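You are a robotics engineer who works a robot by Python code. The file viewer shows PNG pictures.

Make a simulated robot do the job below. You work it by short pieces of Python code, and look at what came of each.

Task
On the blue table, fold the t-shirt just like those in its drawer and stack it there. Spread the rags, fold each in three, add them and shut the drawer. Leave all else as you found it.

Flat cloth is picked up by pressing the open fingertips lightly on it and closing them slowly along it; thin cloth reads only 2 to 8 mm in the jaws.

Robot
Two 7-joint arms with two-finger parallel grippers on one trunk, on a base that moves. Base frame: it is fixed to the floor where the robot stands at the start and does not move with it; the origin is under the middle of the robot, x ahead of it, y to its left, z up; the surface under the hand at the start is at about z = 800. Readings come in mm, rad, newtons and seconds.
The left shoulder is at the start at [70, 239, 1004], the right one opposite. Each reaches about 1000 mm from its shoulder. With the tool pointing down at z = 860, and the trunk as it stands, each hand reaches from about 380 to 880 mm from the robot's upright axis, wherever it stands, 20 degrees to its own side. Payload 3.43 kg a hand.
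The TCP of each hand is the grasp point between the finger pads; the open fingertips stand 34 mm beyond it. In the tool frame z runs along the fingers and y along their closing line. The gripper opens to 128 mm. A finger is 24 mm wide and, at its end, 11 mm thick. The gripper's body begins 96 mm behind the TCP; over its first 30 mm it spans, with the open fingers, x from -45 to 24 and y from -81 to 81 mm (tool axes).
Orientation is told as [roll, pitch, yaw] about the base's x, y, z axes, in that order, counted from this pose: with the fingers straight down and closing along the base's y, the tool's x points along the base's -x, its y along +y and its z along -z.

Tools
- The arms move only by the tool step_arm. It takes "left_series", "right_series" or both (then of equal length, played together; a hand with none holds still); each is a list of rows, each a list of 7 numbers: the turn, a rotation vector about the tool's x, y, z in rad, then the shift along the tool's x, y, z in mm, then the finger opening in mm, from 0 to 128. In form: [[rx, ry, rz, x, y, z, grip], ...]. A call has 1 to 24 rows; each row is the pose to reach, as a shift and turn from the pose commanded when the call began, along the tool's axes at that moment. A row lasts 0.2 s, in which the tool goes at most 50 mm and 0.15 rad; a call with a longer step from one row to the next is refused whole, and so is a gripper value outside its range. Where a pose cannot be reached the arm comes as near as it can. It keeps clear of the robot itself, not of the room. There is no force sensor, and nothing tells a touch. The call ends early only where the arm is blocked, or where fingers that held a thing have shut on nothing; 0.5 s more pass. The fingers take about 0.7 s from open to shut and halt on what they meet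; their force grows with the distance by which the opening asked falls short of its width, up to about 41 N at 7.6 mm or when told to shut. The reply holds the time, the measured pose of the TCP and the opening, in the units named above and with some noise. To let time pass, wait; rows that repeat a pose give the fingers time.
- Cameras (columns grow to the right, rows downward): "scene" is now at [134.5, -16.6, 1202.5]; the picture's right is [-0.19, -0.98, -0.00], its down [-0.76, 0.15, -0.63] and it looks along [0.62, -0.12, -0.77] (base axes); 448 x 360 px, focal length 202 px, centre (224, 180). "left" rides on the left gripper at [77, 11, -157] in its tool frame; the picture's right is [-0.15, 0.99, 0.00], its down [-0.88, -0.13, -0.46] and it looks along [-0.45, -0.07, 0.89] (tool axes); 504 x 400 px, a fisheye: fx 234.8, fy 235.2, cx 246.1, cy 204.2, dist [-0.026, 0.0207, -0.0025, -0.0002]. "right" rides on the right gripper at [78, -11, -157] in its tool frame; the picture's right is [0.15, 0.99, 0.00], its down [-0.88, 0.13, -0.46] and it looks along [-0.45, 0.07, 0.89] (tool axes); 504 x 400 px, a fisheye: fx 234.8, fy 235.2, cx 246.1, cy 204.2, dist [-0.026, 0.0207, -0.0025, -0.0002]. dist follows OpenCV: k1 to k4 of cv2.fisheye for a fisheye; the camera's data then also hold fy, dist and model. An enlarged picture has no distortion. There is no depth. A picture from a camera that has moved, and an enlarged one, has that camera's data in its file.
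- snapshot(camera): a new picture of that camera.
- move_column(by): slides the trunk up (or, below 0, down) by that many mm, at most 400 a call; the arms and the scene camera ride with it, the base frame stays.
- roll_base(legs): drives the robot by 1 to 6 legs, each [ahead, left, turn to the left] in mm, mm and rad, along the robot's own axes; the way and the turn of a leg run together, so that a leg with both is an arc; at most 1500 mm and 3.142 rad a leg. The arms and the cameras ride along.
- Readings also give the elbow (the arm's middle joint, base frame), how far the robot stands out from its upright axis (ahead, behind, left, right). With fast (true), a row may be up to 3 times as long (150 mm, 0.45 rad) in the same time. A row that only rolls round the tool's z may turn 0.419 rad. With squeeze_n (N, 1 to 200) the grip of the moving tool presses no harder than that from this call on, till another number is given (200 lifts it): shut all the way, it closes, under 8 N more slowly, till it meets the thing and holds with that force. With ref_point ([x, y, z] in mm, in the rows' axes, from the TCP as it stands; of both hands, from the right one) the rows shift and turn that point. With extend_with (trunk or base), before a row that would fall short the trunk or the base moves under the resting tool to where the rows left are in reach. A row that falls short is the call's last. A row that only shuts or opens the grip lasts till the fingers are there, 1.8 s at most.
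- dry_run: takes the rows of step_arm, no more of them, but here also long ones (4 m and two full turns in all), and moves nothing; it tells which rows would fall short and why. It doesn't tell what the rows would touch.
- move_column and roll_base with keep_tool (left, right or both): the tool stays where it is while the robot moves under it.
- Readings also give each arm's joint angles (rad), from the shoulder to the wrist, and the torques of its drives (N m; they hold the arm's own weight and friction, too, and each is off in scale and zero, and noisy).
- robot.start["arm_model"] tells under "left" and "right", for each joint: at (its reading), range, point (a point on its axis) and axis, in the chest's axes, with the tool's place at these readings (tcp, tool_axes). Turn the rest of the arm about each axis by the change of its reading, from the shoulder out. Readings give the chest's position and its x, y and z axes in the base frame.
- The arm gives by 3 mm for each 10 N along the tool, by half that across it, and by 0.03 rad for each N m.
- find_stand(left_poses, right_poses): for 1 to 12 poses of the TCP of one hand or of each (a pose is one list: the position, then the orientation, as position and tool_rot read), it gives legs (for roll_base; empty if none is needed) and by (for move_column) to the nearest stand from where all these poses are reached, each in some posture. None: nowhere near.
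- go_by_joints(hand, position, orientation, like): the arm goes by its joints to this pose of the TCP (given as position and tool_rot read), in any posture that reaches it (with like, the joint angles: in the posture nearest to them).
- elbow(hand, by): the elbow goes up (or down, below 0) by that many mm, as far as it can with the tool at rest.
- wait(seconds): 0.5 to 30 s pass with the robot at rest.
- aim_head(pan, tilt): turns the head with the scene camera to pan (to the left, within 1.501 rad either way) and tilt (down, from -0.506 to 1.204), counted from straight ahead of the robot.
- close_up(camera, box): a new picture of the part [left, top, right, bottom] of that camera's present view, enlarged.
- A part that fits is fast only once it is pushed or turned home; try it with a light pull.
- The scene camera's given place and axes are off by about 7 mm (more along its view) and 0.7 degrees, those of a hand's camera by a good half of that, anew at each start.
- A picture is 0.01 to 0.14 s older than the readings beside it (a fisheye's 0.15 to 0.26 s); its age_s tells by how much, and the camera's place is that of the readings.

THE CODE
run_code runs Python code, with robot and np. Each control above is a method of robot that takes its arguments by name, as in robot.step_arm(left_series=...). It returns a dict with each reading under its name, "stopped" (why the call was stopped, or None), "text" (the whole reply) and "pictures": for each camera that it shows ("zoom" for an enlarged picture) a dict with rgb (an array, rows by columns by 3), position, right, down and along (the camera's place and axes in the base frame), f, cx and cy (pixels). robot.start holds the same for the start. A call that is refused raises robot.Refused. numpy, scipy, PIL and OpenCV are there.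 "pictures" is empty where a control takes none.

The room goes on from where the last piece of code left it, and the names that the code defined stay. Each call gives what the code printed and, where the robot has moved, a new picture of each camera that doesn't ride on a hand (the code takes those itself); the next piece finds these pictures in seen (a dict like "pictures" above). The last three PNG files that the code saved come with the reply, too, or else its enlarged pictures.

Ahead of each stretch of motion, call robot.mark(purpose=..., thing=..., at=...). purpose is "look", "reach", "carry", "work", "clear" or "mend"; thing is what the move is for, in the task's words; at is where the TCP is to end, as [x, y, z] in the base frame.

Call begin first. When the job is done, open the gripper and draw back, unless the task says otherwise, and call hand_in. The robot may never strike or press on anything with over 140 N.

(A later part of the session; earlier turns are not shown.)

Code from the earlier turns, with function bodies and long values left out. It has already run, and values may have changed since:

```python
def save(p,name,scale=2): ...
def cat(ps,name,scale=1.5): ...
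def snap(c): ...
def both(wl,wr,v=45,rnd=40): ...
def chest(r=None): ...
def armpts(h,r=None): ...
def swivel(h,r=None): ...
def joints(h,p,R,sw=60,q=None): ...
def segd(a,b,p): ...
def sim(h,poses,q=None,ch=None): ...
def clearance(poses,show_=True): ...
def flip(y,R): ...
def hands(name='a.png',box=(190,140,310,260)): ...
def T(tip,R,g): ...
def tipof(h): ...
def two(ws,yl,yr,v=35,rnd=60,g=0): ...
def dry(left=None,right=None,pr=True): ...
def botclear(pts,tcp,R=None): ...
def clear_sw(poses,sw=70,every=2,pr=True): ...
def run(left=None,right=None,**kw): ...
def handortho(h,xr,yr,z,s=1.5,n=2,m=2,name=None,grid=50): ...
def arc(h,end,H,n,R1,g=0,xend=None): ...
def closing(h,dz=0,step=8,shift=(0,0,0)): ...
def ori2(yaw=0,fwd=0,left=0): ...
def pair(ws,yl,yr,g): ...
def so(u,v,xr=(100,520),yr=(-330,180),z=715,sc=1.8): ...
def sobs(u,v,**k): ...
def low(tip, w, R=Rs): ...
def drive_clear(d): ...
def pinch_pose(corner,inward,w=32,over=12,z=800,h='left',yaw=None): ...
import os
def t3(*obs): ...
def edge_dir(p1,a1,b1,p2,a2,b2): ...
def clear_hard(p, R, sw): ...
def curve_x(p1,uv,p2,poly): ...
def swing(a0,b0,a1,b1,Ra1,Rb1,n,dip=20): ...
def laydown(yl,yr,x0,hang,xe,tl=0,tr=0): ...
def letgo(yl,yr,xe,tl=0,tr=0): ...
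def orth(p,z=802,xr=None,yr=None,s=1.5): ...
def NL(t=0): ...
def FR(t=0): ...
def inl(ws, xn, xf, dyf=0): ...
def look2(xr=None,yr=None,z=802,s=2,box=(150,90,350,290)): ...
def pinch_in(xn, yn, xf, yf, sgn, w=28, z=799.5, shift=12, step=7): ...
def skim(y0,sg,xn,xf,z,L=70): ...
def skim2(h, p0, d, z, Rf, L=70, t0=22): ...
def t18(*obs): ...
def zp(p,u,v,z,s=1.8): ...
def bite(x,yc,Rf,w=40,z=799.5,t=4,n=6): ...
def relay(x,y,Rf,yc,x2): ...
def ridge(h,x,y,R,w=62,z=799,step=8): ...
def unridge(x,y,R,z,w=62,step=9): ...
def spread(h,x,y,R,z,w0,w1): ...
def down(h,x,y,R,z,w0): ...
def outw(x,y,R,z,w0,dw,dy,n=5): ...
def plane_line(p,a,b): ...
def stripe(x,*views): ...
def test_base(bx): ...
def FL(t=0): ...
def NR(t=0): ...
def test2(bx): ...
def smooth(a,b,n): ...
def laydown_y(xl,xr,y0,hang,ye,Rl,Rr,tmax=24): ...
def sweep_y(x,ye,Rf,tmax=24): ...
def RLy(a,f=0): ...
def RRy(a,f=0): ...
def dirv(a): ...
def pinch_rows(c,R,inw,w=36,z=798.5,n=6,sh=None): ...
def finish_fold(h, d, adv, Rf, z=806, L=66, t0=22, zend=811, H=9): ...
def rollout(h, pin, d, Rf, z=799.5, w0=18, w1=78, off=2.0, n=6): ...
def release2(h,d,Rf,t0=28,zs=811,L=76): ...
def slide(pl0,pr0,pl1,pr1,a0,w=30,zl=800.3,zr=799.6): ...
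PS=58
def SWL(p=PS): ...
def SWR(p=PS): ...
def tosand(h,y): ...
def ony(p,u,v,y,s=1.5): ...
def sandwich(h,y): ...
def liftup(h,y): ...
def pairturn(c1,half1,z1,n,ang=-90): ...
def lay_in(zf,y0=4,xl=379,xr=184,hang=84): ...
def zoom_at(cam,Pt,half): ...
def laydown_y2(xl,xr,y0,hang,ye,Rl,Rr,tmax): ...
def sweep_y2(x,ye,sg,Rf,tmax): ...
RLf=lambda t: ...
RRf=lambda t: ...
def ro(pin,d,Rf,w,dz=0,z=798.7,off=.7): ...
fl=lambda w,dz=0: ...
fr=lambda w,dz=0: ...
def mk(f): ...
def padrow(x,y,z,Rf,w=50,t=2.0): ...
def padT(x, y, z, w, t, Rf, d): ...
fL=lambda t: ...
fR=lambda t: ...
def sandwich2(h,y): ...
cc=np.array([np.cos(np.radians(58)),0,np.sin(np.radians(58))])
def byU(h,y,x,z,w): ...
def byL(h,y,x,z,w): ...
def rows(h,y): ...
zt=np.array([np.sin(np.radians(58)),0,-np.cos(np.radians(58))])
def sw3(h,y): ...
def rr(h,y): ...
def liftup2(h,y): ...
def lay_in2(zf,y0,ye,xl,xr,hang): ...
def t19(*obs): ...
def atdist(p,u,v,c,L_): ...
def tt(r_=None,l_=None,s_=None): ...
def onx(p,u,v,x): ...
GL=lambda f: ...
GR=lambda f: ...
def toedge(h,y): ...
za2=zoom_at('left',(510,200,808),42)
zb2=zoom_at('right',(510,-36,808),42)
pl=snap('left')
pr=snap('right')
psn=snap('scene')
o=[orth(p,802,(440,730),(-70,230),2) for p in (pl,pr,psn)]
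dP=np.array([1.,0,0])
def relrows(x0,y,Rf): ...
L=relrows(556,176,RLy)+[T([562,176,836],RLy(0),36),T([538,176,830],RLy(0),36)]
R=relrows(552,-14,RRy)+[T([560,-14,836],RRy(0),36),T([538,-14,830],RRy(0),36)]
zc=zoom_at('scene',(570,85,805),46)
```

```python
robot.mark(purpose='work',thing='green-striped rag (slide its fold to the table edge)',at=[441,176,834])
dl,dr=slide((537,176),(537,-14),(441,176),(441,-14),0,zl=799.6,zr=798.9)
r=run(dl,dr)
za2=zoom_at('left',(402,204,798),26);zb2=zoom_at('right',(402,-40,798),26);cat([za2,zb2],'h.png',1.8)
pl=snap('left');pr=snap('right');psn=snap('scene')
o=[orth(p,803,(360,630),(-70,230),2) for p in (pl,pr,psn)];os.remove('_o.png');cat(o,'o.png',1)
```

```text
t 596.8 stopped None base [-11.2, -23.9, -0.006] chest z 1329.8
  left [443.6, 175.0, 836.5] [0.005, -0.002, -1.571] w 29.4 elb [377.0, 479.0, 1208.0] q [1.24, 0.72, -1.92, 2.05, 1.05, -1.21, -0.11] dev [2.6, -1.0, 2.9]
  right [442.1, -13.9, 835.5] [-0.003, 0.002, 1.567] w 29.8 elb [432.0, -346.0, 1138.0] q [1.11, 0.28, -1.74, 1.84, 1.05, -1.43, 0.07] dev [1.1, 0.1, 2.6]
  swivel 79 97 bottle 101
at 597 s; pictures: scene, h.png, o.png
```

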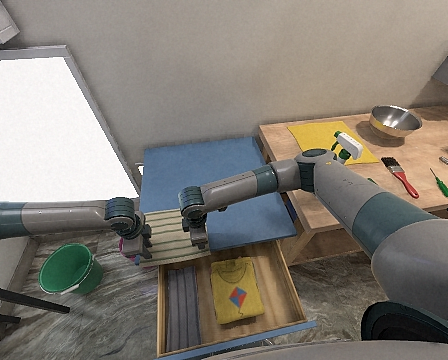

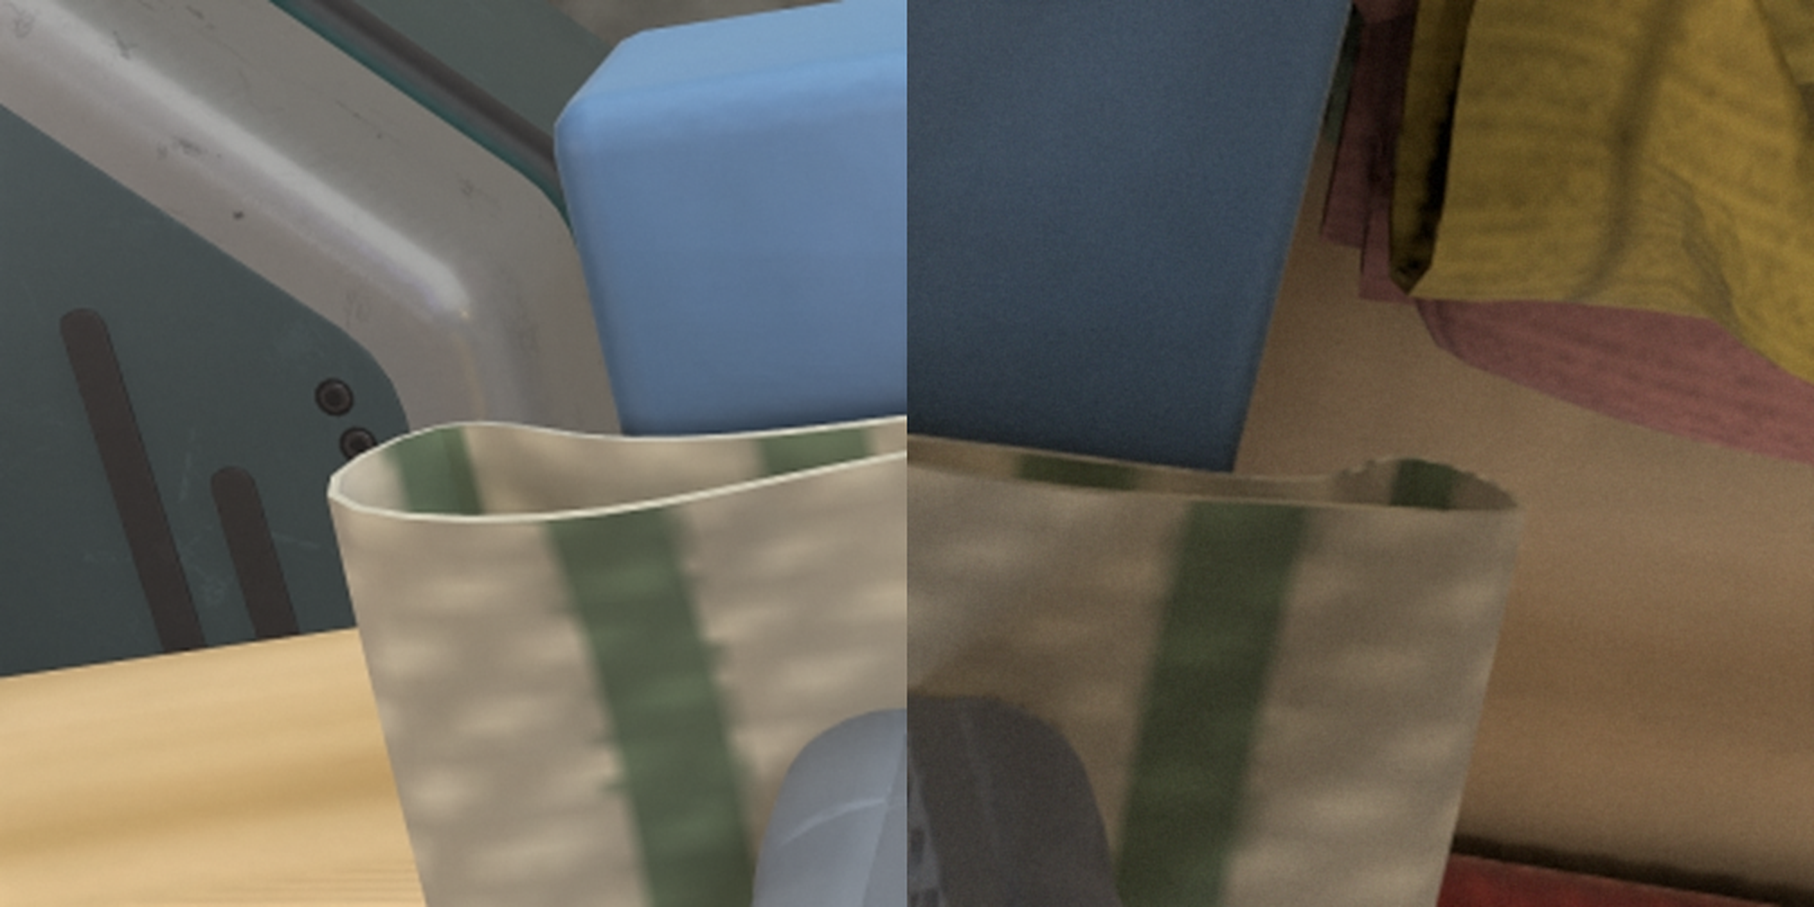

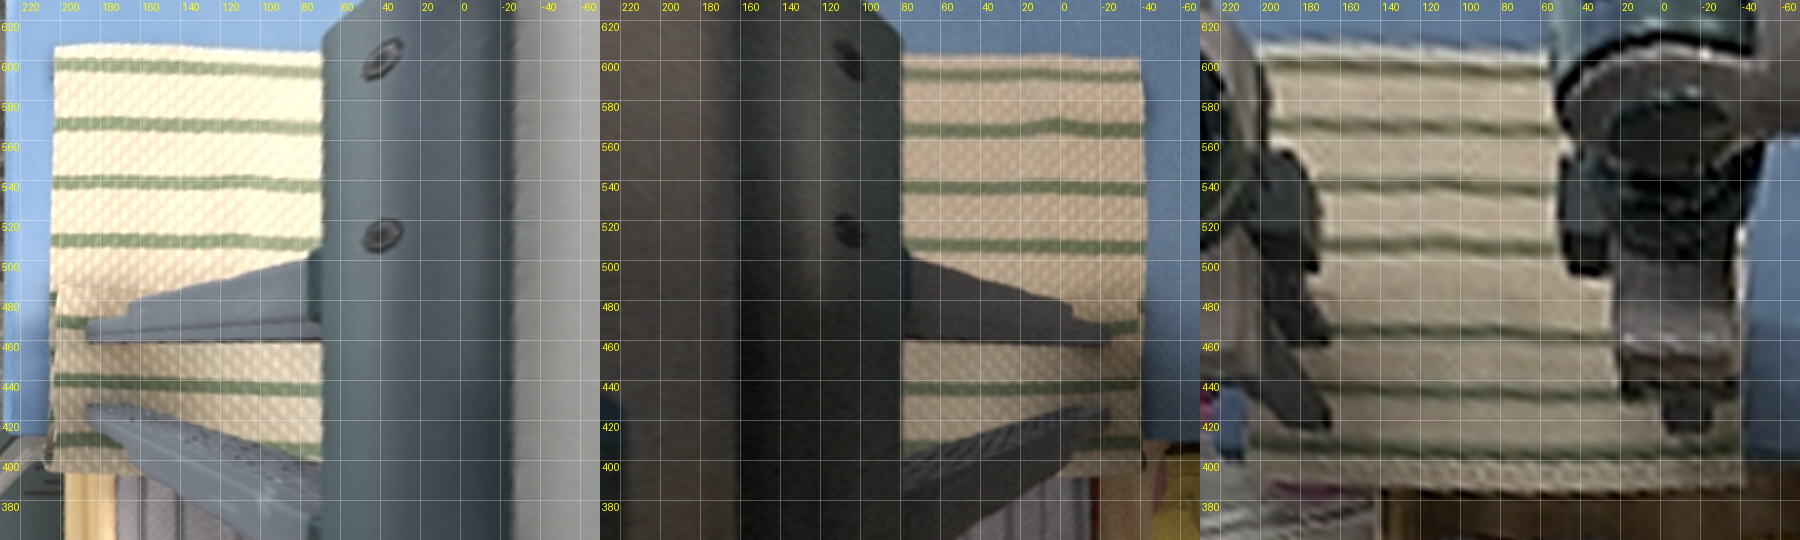

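```python
robot.mark(purpose='reach',thing='green-striped rag (first fold)',at=[394,179,812])
def toedge2(h,y):
    f=SWL if h=='left' else SWR;t=tipof(h)
    return [T([t[0],y,826],f(3),34),T([412,y,846],f(.4*PS),48),T([372,y,828],f(.86*PS),56),byL(h,y,366,776,56)]
S=both(toedge2('left',176),toedge2('right',-14),v=40,rnd=25)
for h,y in(('left',176),('right',-14)): S[h]+=[byL(h,y,387,770,56),byL(h,y,407.5,770,56)]
print(len(S['left']))
r=run(**S)
za2=zoom_at('left',(400,200,795),30);zb2=zoom_at('right',(400,-36,795),30);cat([za2,zb2],'h.png',1.8)
```

```text
10
t 599.8 stopped None base [-11.3, -23.9, -0.006] chest z 1329.4
  left [393.1, 178.5, 811.4] [1.014, -0.049, -1.641] w 54.2 elb [266.0, 496.0, 1077.0] q [0.74, 0.77, -2.1, 2.19, -0.65, -1.54, 0.44] dev [-0.5, -0.5, -0.3]
  right [393.5, -22.4, 811.1] [-1.024, -0.119, 1.765] w 56.4 elb [336.0, -371.0, 1022.0] q [0.78, 0.33, -2.11, 2.05, -0.48, -1.67, 0.41] dev [-0.7, -0.8, -0.2]
  swivel 77 106 bottle 114
at 600 s; pictures: scene, h.png
```

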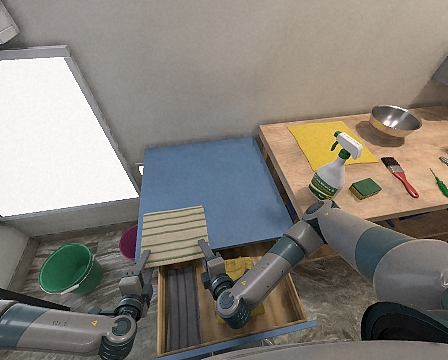

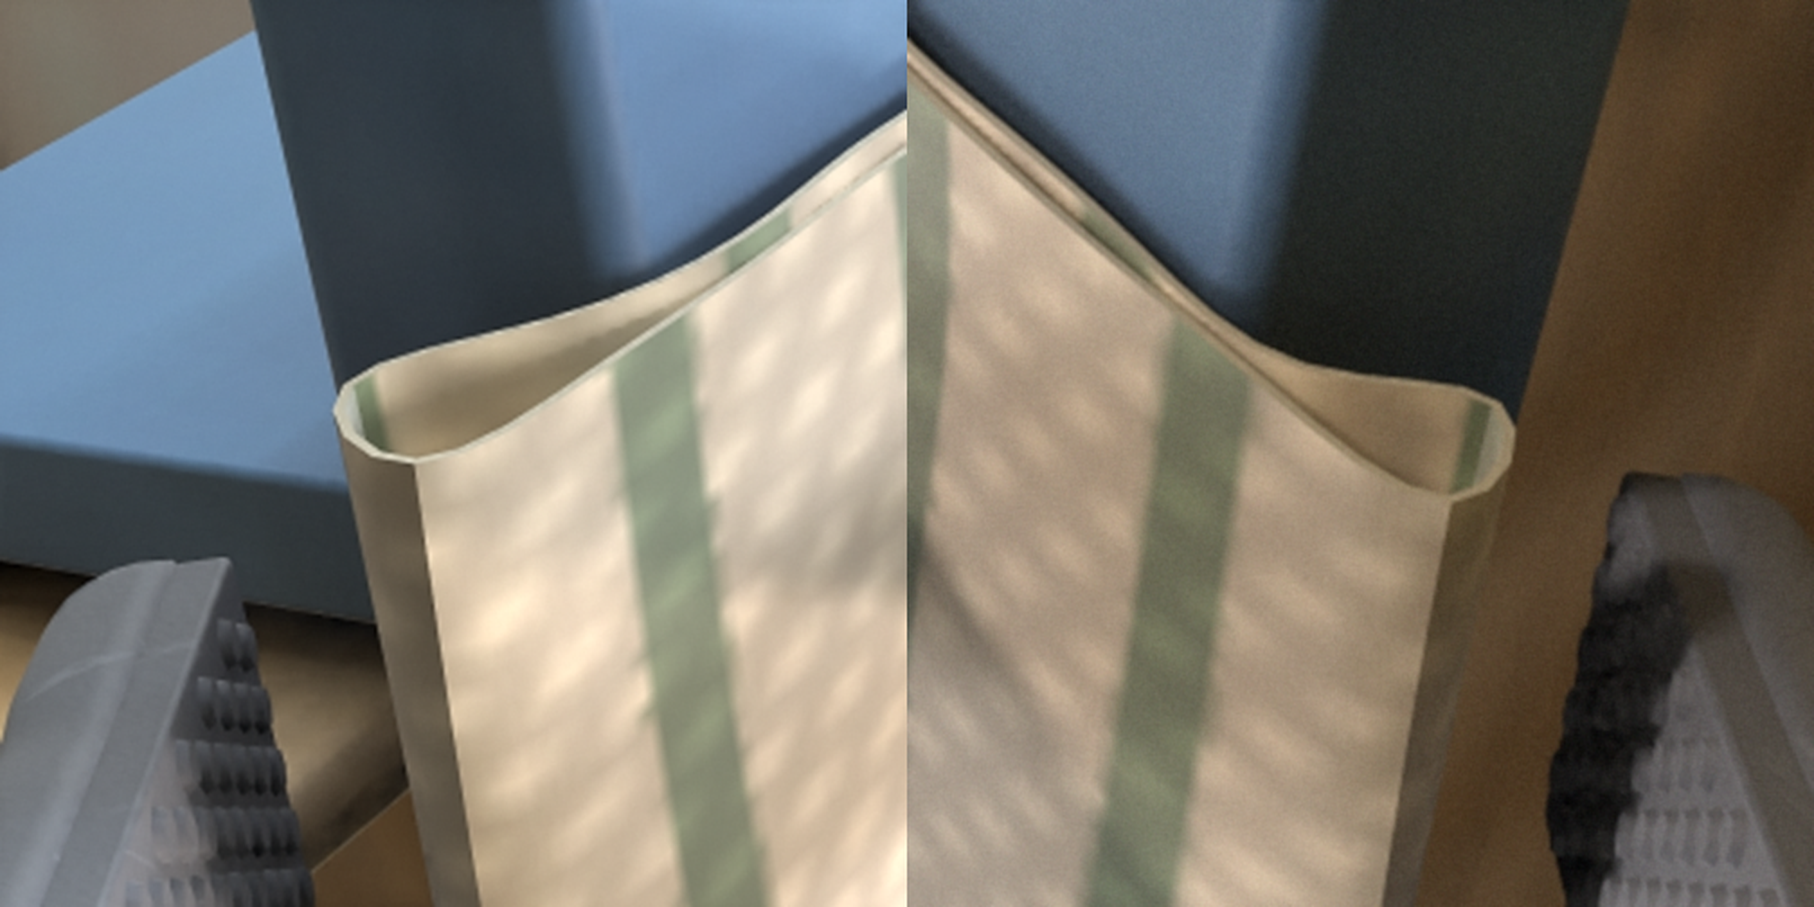

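```python
for nm,p,y,pts in(('L',za2,204,dict(hinge=(680,270),chin=(360,372),low=(335,410),rim=(415,462))),('R',zb2,-40,dict(hinge=(1230-907,325),chin=(1470-907,388),low=(1515-907,440),rim=(1450-907,500)))):
    for k,(u,v) in pts.items():
        q=ony(p,u,v,y,1.8);e=q-np.array([407,y,770]);print(nm,k,q,'depth',round(-e@zt,1),'above pad',round(e@cc,1))
```

```text
L hinge [417.5 204.  798.1] depth 6.0 above pad 29.4
L chin [401.6 204.  787.6] depth 13.9 above pad 12.1
L low [397.2 204.  789.2] depth 18.5 above pad 11.1
L rim [393.1 204.  797.5] depth 26.4 above pad 16.0
R hinge [409.7 -40.  797.8] depth 12.4 above pad 25.0
R chin [400.4 -40.  788.5] depth 15.4 above pad 12.2
R low [395.5 -40.  789.1] depth 19.9 above pad 10.1
R rim [391.9 -40.  795.6] depth 26.4 above pad 13.7
at 600 s; pictures: none, as the robot has not moved
```

```python
def rr(h,y): return [byL(h,y,*p) for p in [(407,779,46),(402,786,38),(398.5,793,28),(397,800,16),(396,806,4),(395,807,0),(395,807,0)]]
r=run(rr('left',176),rr('right',-14))
za2=zoom_at('left',(398,198,810),28);zb2=zoom_at('right',(398,-34,810),28);cat([za2,zb2],'h.png',1.8)
o=orth(snap('scene'),802,(360,630),(-70,230),2.5);os.remove('_o.png');save(o,'o.png',1)
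```

```text
t 601.8 stopped None base [-11.2, -23.9, -0.006] chest z 1328.8
  left [365.4, 178.6, 824.4] [1.014, -0.049, -1.641] w 2.2 elb [254.0, 501.0, 1071.0] q [0.7, 0.78, -2.12, 2.26, -0.7, -1.61, 0.4] dev [-0.9, -0.4, -0.5]
  right [366.6, -22.1, 824.6] [-1.028, -0.119, 1.768] w 2.5 elb [313.0, -377.0, 1005.0] q [0.71, 0.34, -2.08, 2.12, -0.55, -1.72, 0.33] dev [-0.3, -0.5, 0.0]
  swivel 79 115 bottle 129
at 602 s; pictures: scene, h.png, o.png
```

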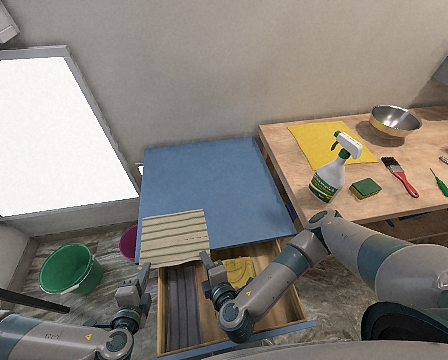

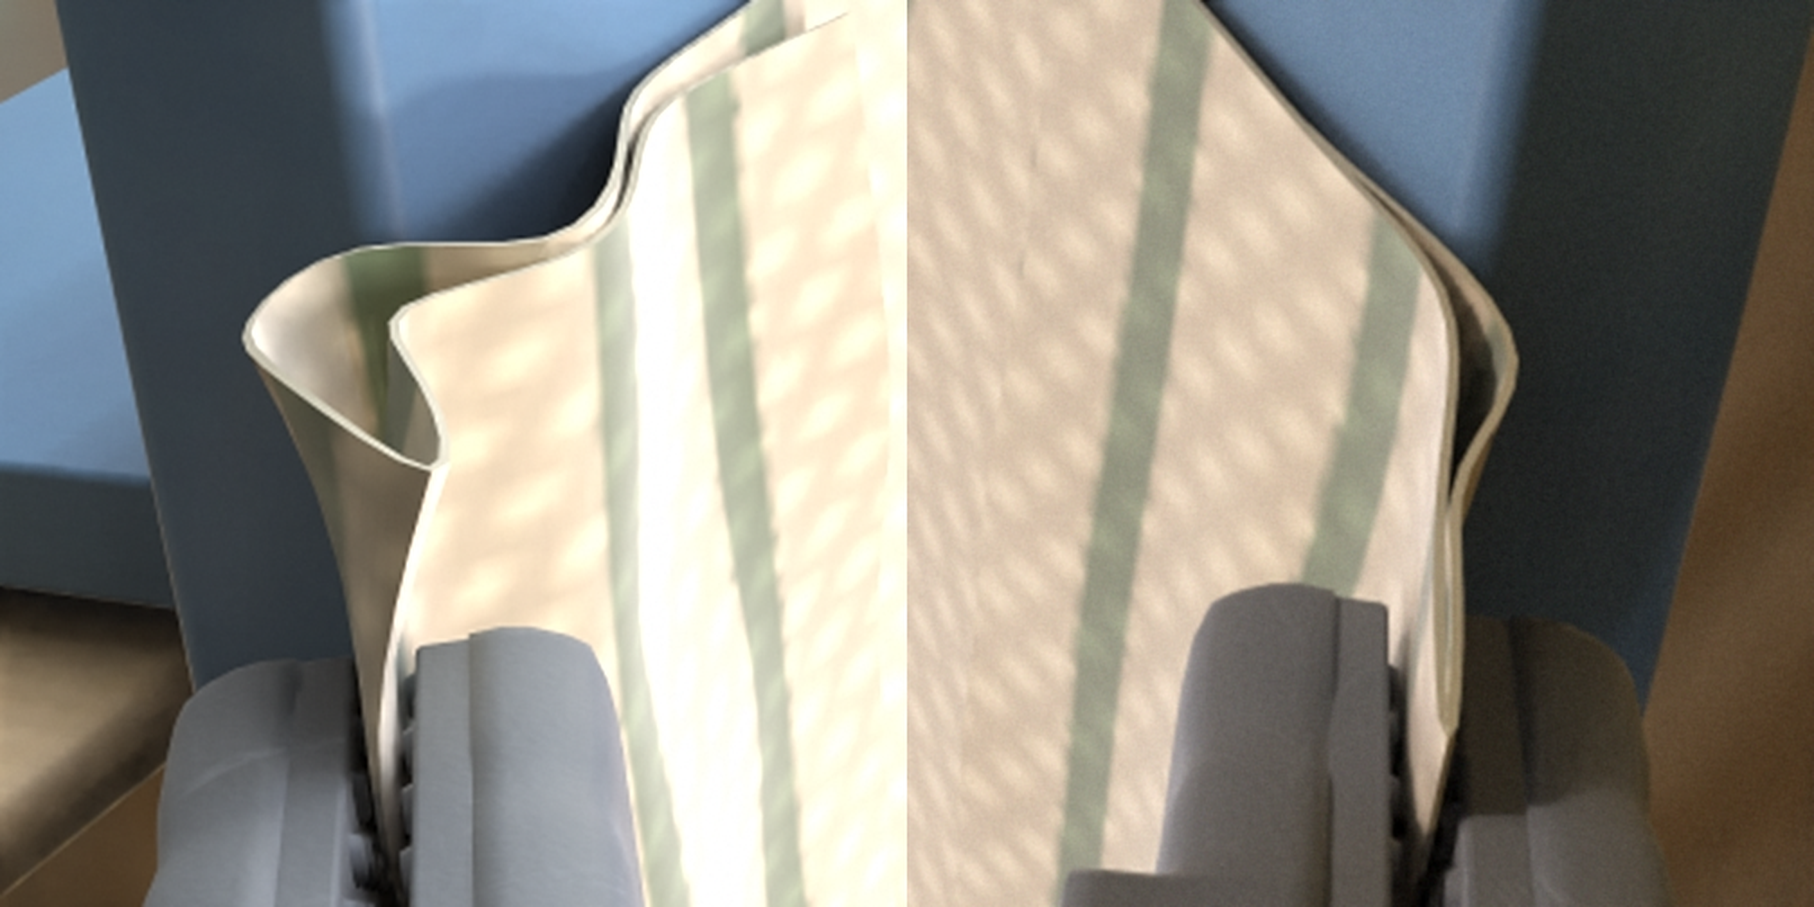

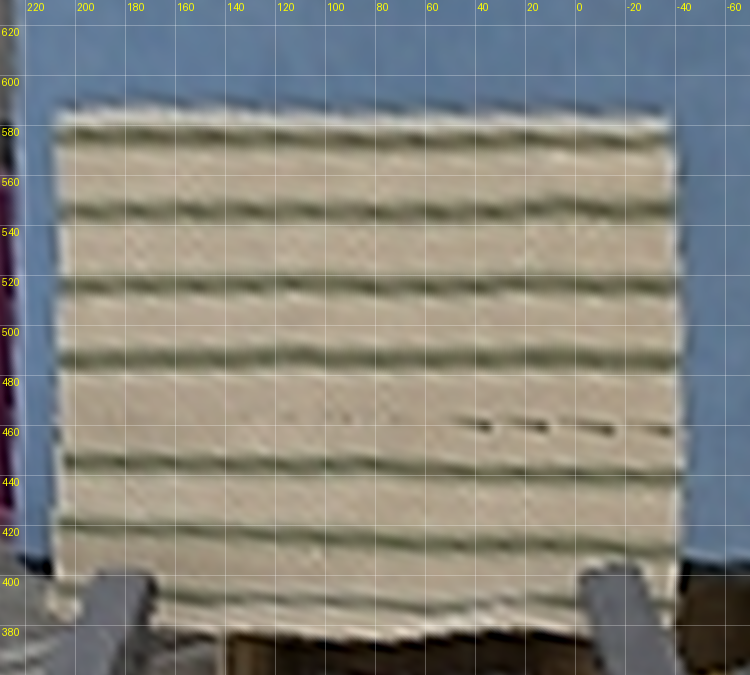

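```python
robot.mark(purpose='work',thing='green-striped rag (fold the doubled part onto the last third)',at=[550,176,847])
L=arc('left',(536,176,816),53,12,RLy(0,-25));R=arc('right',(536,-14,816),53,12,RRy(0,-25))
for sw in(80,100,115): clear_sw(R,sw,2)
r=run(L,R)
za2=zoom_at('left',(500,200,808),42);zb2=zoom_at('right',(500,-36,808),42);cat([za2,zb2],'h.png',1.8)
pl=snap('left');pr=snap('right');psn=snap('scene')
o=[orth(p,804,(430,630),(-70,230),2) for p in (pl,pr,psn)];os.remove('_o.png');cat(o,'o.png',1)
```

```text
bottle clearance at swivel 80 [157, 125, 109, 114, 125, 150, 174]
bottle clearance at swivel 100 [104, 87, 76, 74, 95, 135, 166]
bottle clearance at swivel 115 [120, 101, 86, 86, 101, 137, 165]
t 604.9 stopped None base [-11.2, -23.9, -0.006] chest z 1329.4
  left [550.3, 175.6, 846.9] [-0.435, -0.003, -1.571] w 2.2 elb [431.0, 394.0, 1209.0] q [1.28, 0.5, -1.82, 1.33, 1.74, -1.43, -0.77] dev [-0.1, -0.4, 0.1]
  right [549.7, -14.2, 847.0] [0.436, -0.002, 1.574] w 2.2 elb [436.0, -274.0, 1127.0] q [1.07, 0.11, -1.41, 1.09, 1.44, -1.67, -0.6] dev [-0.7, -0.2, 0.2]
  swivel 79 109 bottle 160
at 605 s; pictures: scene, h.png, o.png
```

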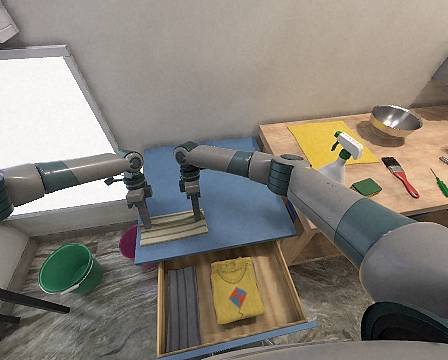

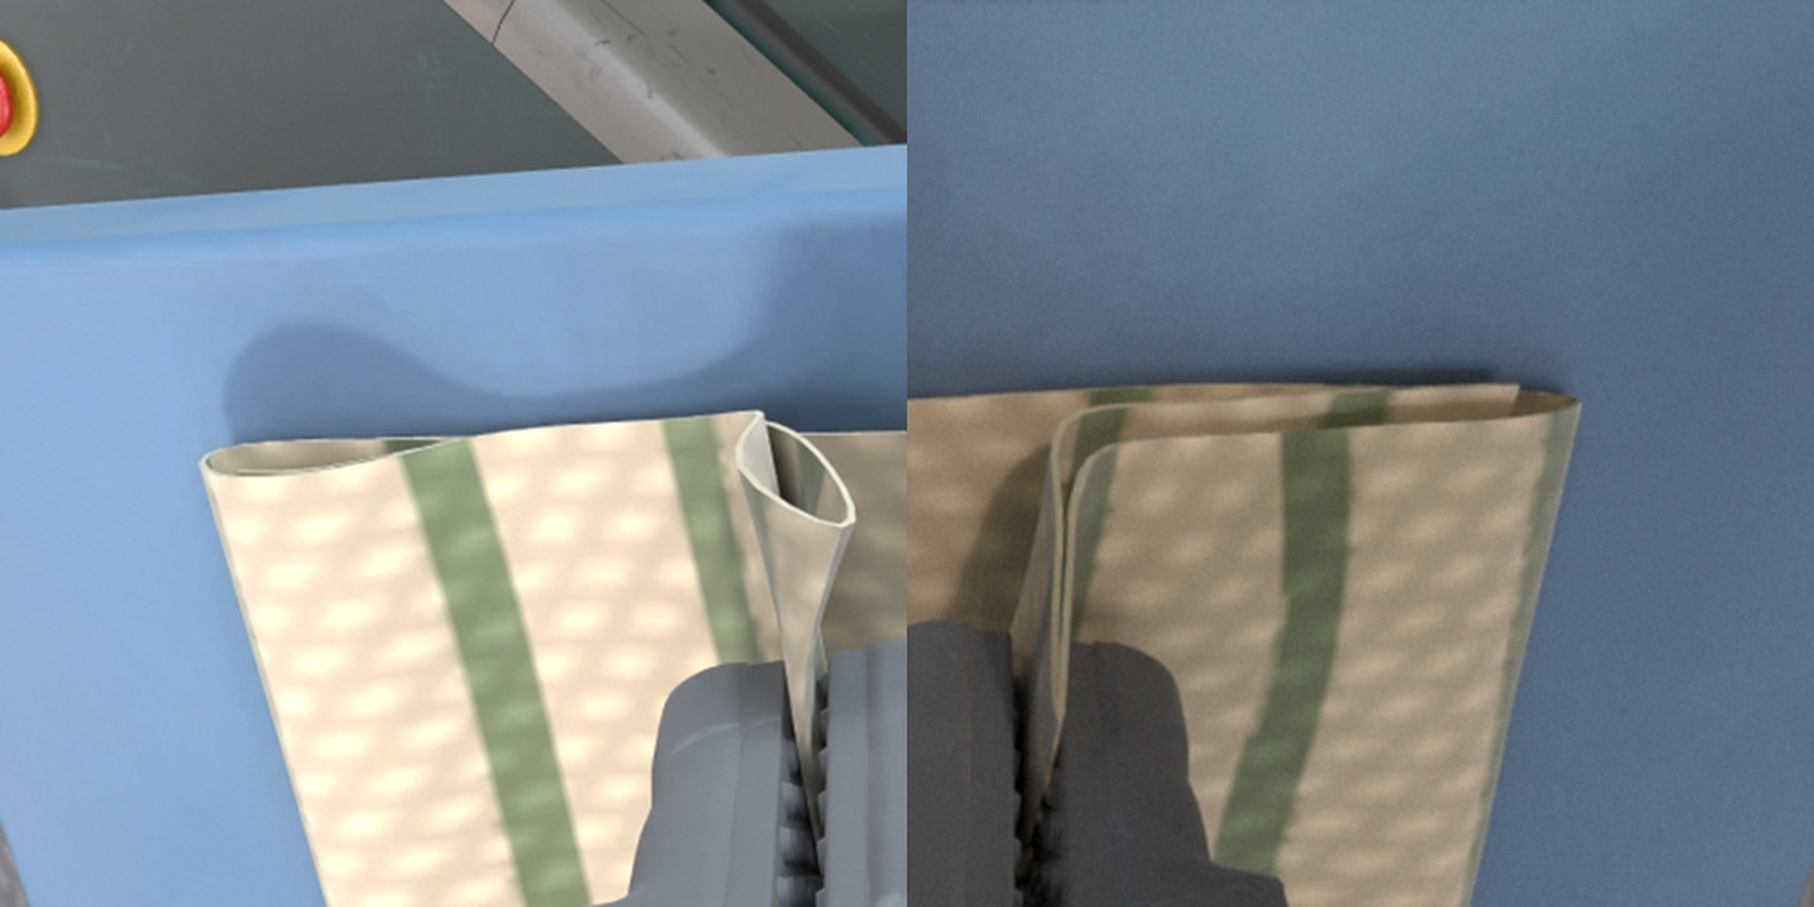

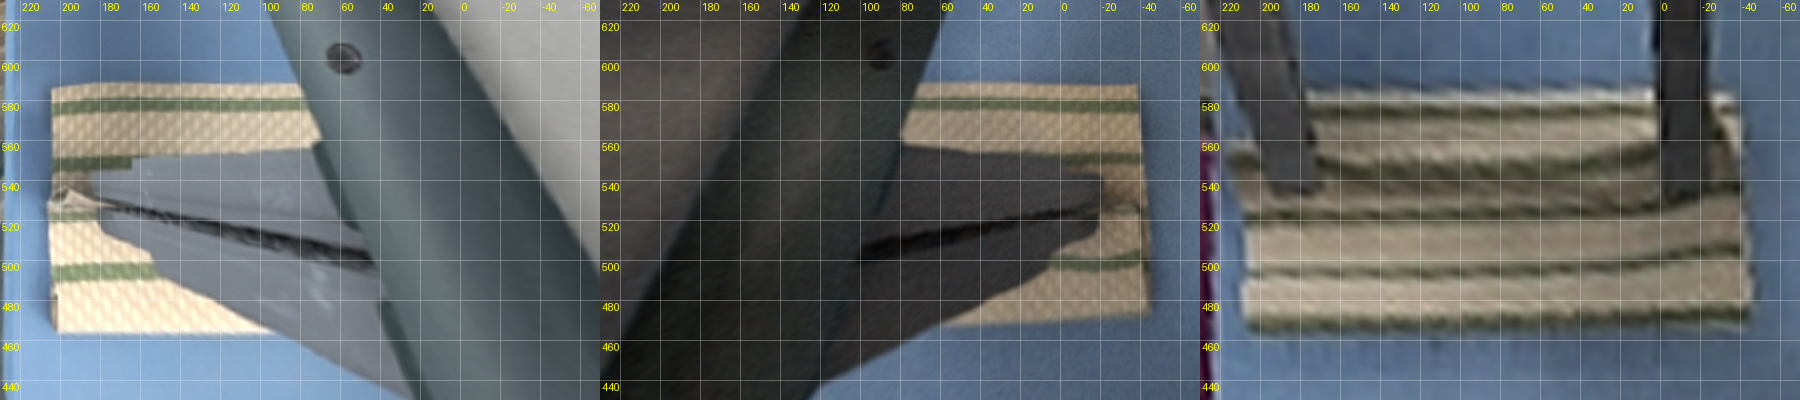

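```python
L=[T([544,176,816],RLy(0,-25),0)]+relrows(544,176,RLy)+[T([552,176,838],RLy(0),36),T([528,176,832],RLy(0),36)]
R=[T([537,-14,816],RRy(0,-25),0)]+relrows(538,-14,RRy)+[T([550,-14,838],RRy(0),36),T([529,-14,832],RRy(0),36)]
for S_ in(L,R):
    for i in(1,2,3,4): S_[i]=(S_[i][0]+[0,0,2],S_[i][1],S_[i][2])
r=run(L,R)
za,zb=look2((430,630),(-70,230),805,2,box=(130,100,360,300))
zc=zoom_at('scene',(530,85,805),42);save(zc,'a.png',2.5)
```

```text
t 607.5 stopped None base [-11.2, -23.9, -0.006] chest z 1328.2
  left [527.7, 176.0, 865.9] [-0.004, -0.005, -1.572] w 37.2 elb [401.0, 461.0, 1240.0] q [1.35, 0.67, -1.89, 1.85, 1.26, -1.18, -0.31] dev [-0.3, 0.0, -0.1]
  right [528.8, -14.3, 865.8] [0.004, 0.003, 1.572] w 34.4 elb [430.0, -338.0, 1130.0] q [1.08, 0.26, -1.51, 1.64, 1.09, -1.54, -0.2] dev [-0.2, -0.3, -0.2]
  swivel 78 106 bottle 109
at 608 s; pictures: scene, h.png, o.png, a.png
```

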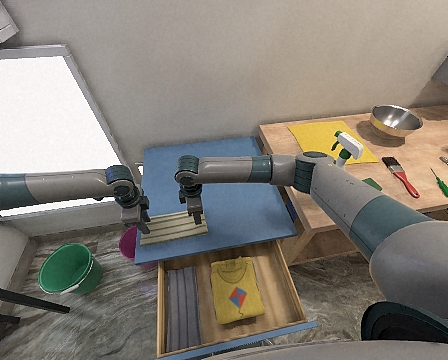

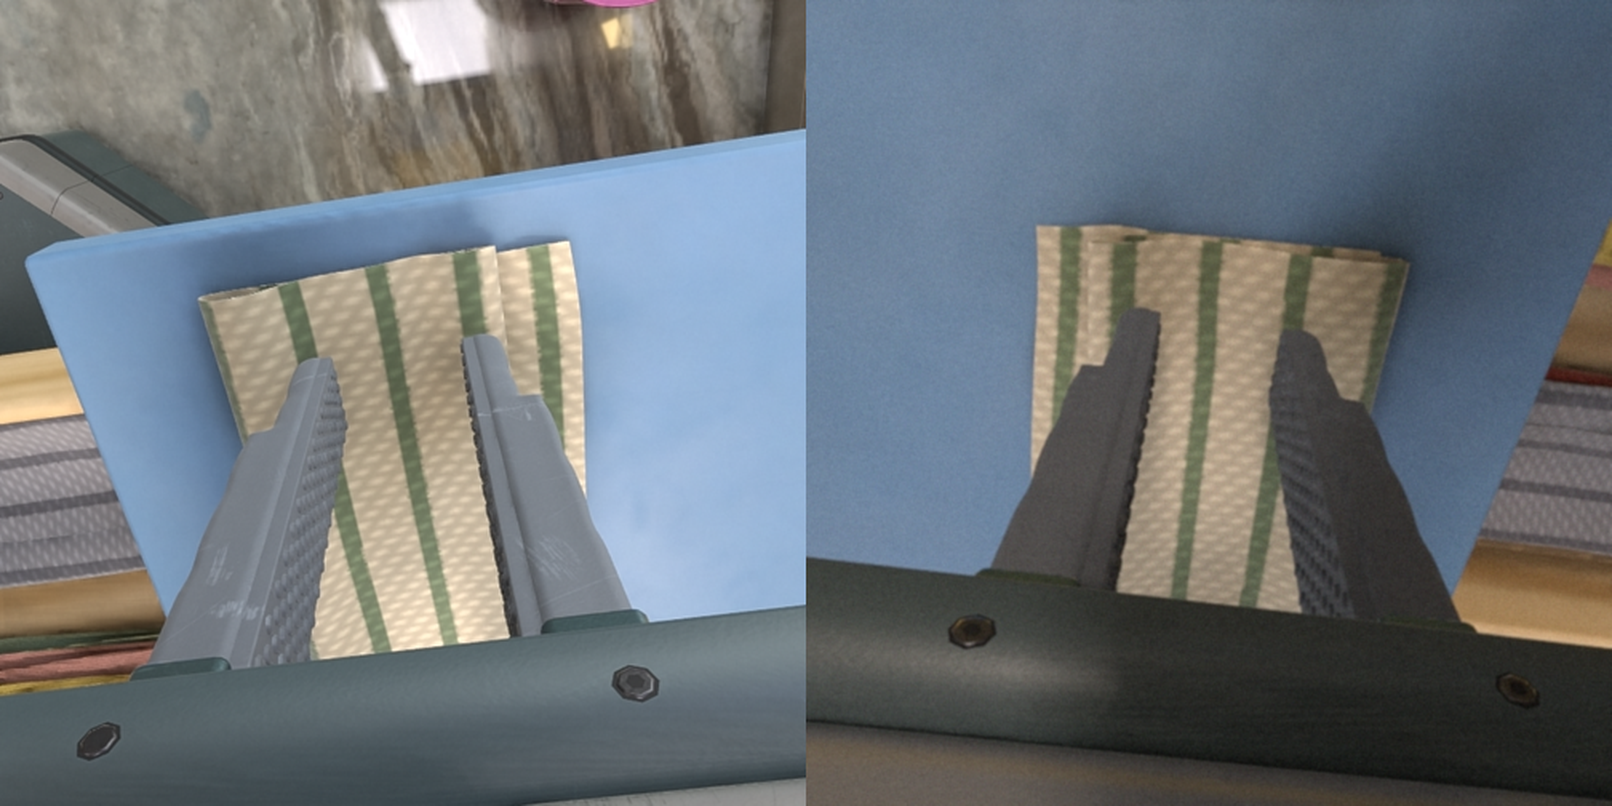

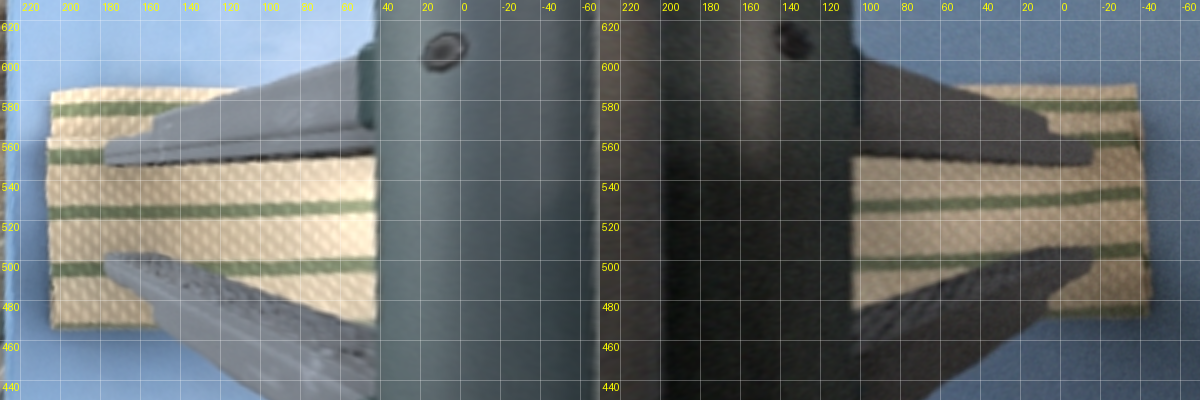

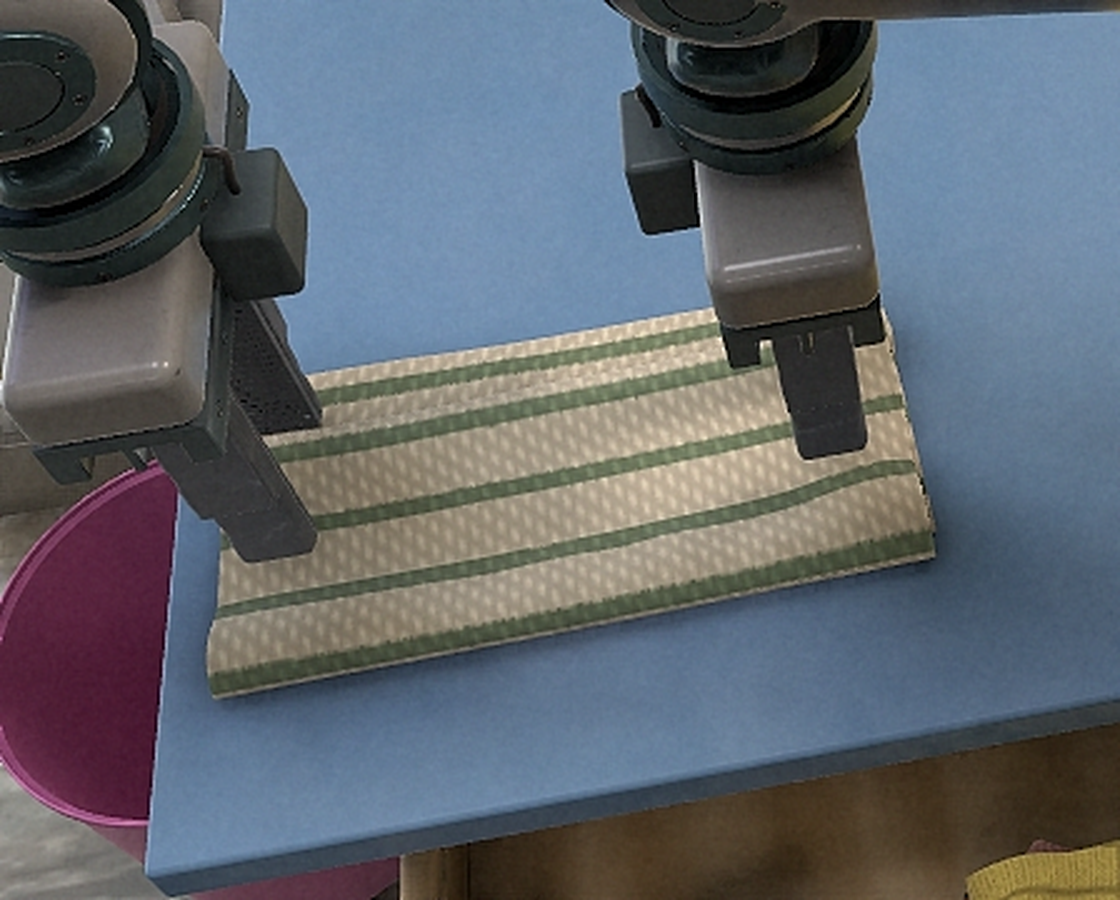

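```python
robot.mark(purpose='carry',thing='folded green-striped rag (slide it to the table edge)',at=[441,176,834])
dl,dr=slide((522,176),(526,-14),(441,176),(441,-14),0)
r=run(dl,dr,quiet=True)
za2=zoom_at('left',(402,204,798),26);zb2=zoom_at('right',(402,-40,798),26);cat([za2,zb2],'h.png',1.8)
pl=snap('left');pr=snap('right');psn=snap('scene')
o=[orth(p,803,(360,530),(-70,230),2) for p in (pl,pr,psn)];os.remove('_o.png');cat(o,'o.png',1)
```

```text
at 609 s; pictures: scene, h.png, o.png
```

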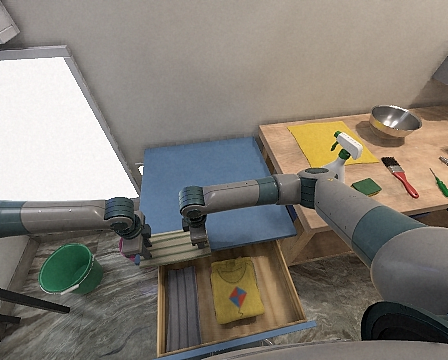

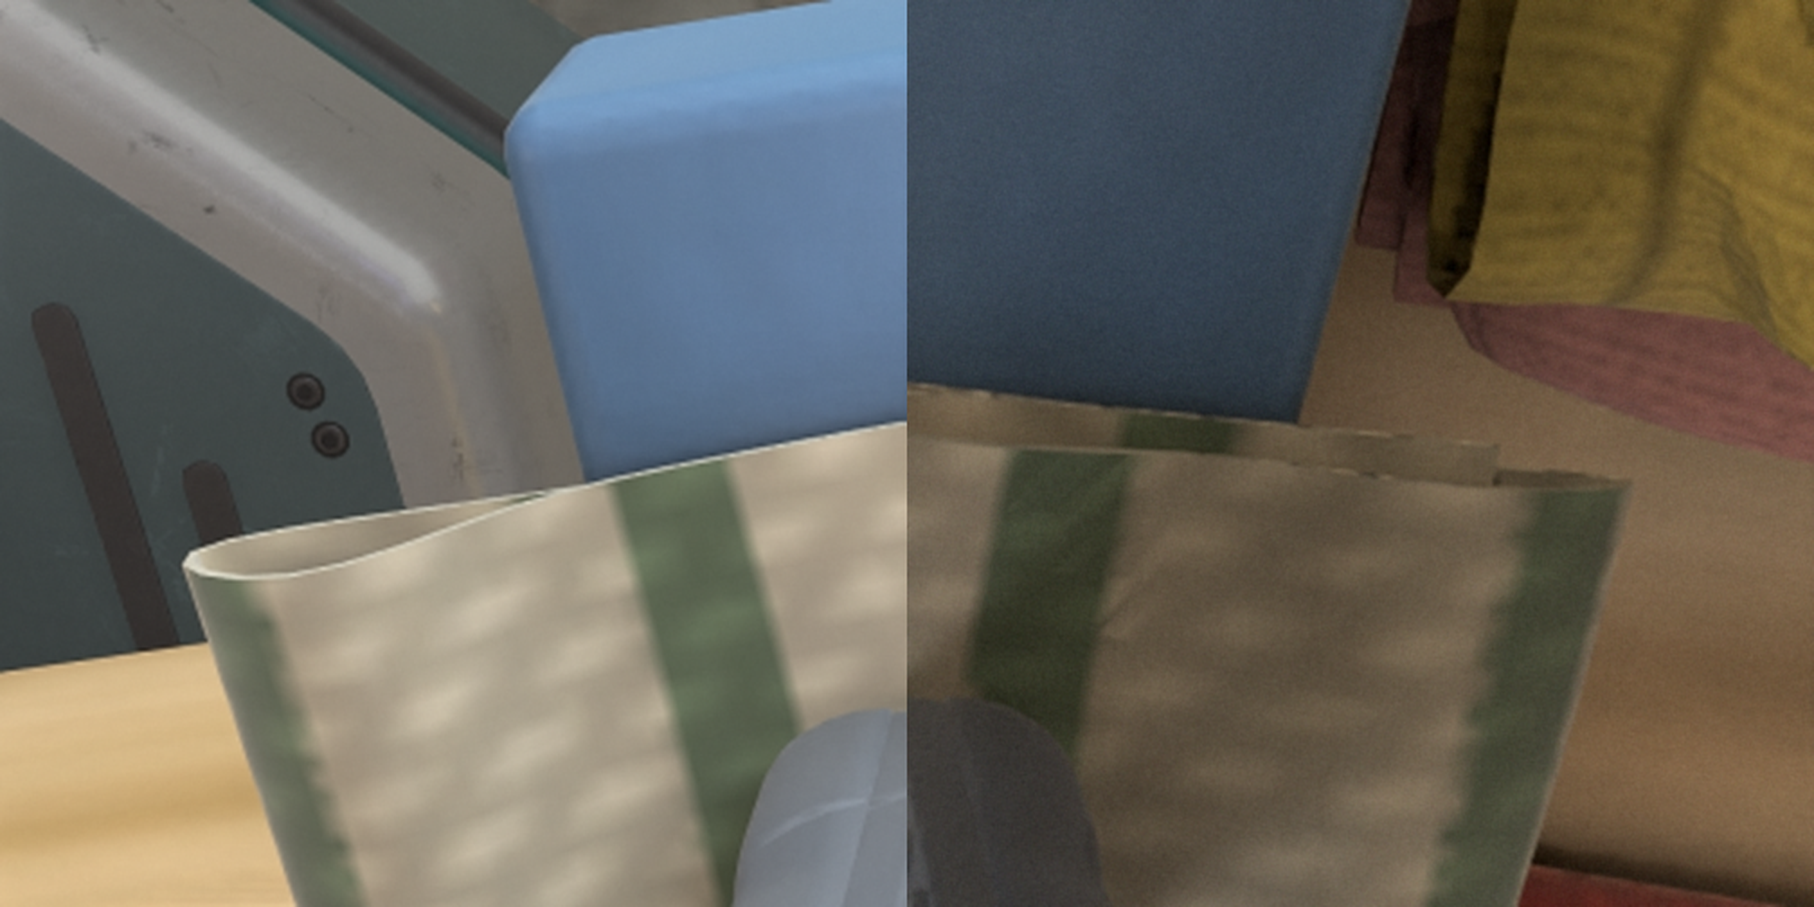

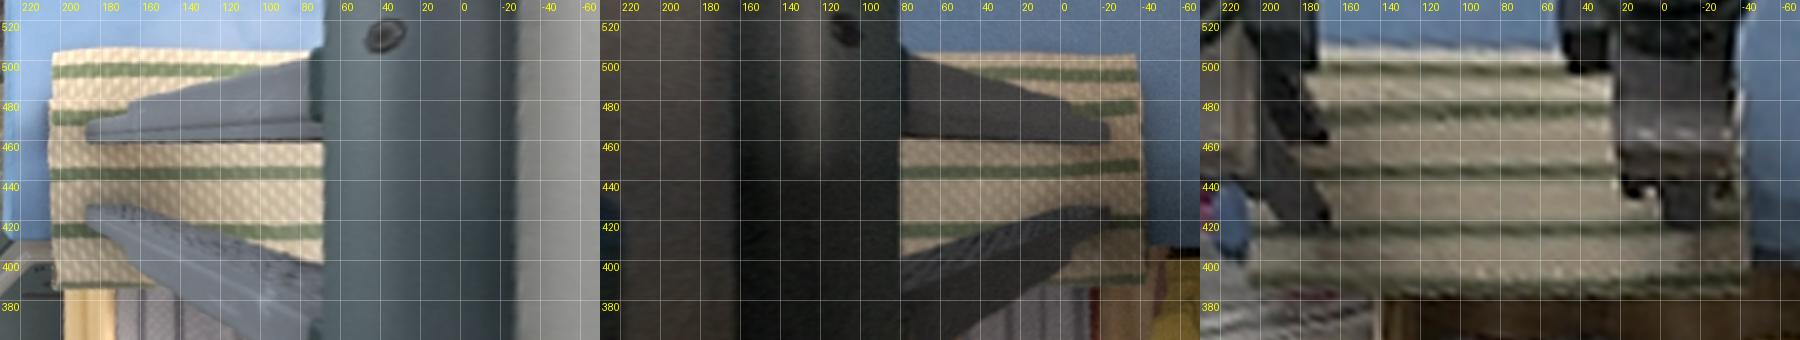

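```python
robot.mark(purpose='reach',thing='folded green-striped rag (near side)',at=[394,182,812])
S=both(toedge2('left',179),toedge2('right',-13),v=40,rnd=25)
for h,y in(('left',179),('right',-13)): S[h]+=[byL(h,y,387,771,56),byL(h,y,407.5,771,56)]
r=run(**S)
za2=zoom_at('left',(400,200,795),30);zb2=zoom_at('right',(400,-36,795),30);cat([za2,zb2],'h.png',1.8)
```

```text
t 612.0 stopped None base [-11.2, -23.9, -0.006] chest z 1328.7
  left [393.0, 181.7, 812.5] [1.016, -0.047, -1.644] w 56.1 elb [268.0, 499.0, 1080.0] q [0.75, 0.78, -2.12, 2.2, -0.65, -1.54, 0.44] dev [-0.6, -0.3, -0.2]
  right [393.1, -21.3, 812.3] [-1.023, -0.122, 1.764] w 54.2 elb [324.0, -379.0, 1014.0] q [0.74, 0.35, -2.06, 2.06, -0.51, -1.65, 0.36] dev [-1.1, -0.7, -0.0]
  swivel 75 110 bottle 119
at 612 s; pictures: scene, h.png
```

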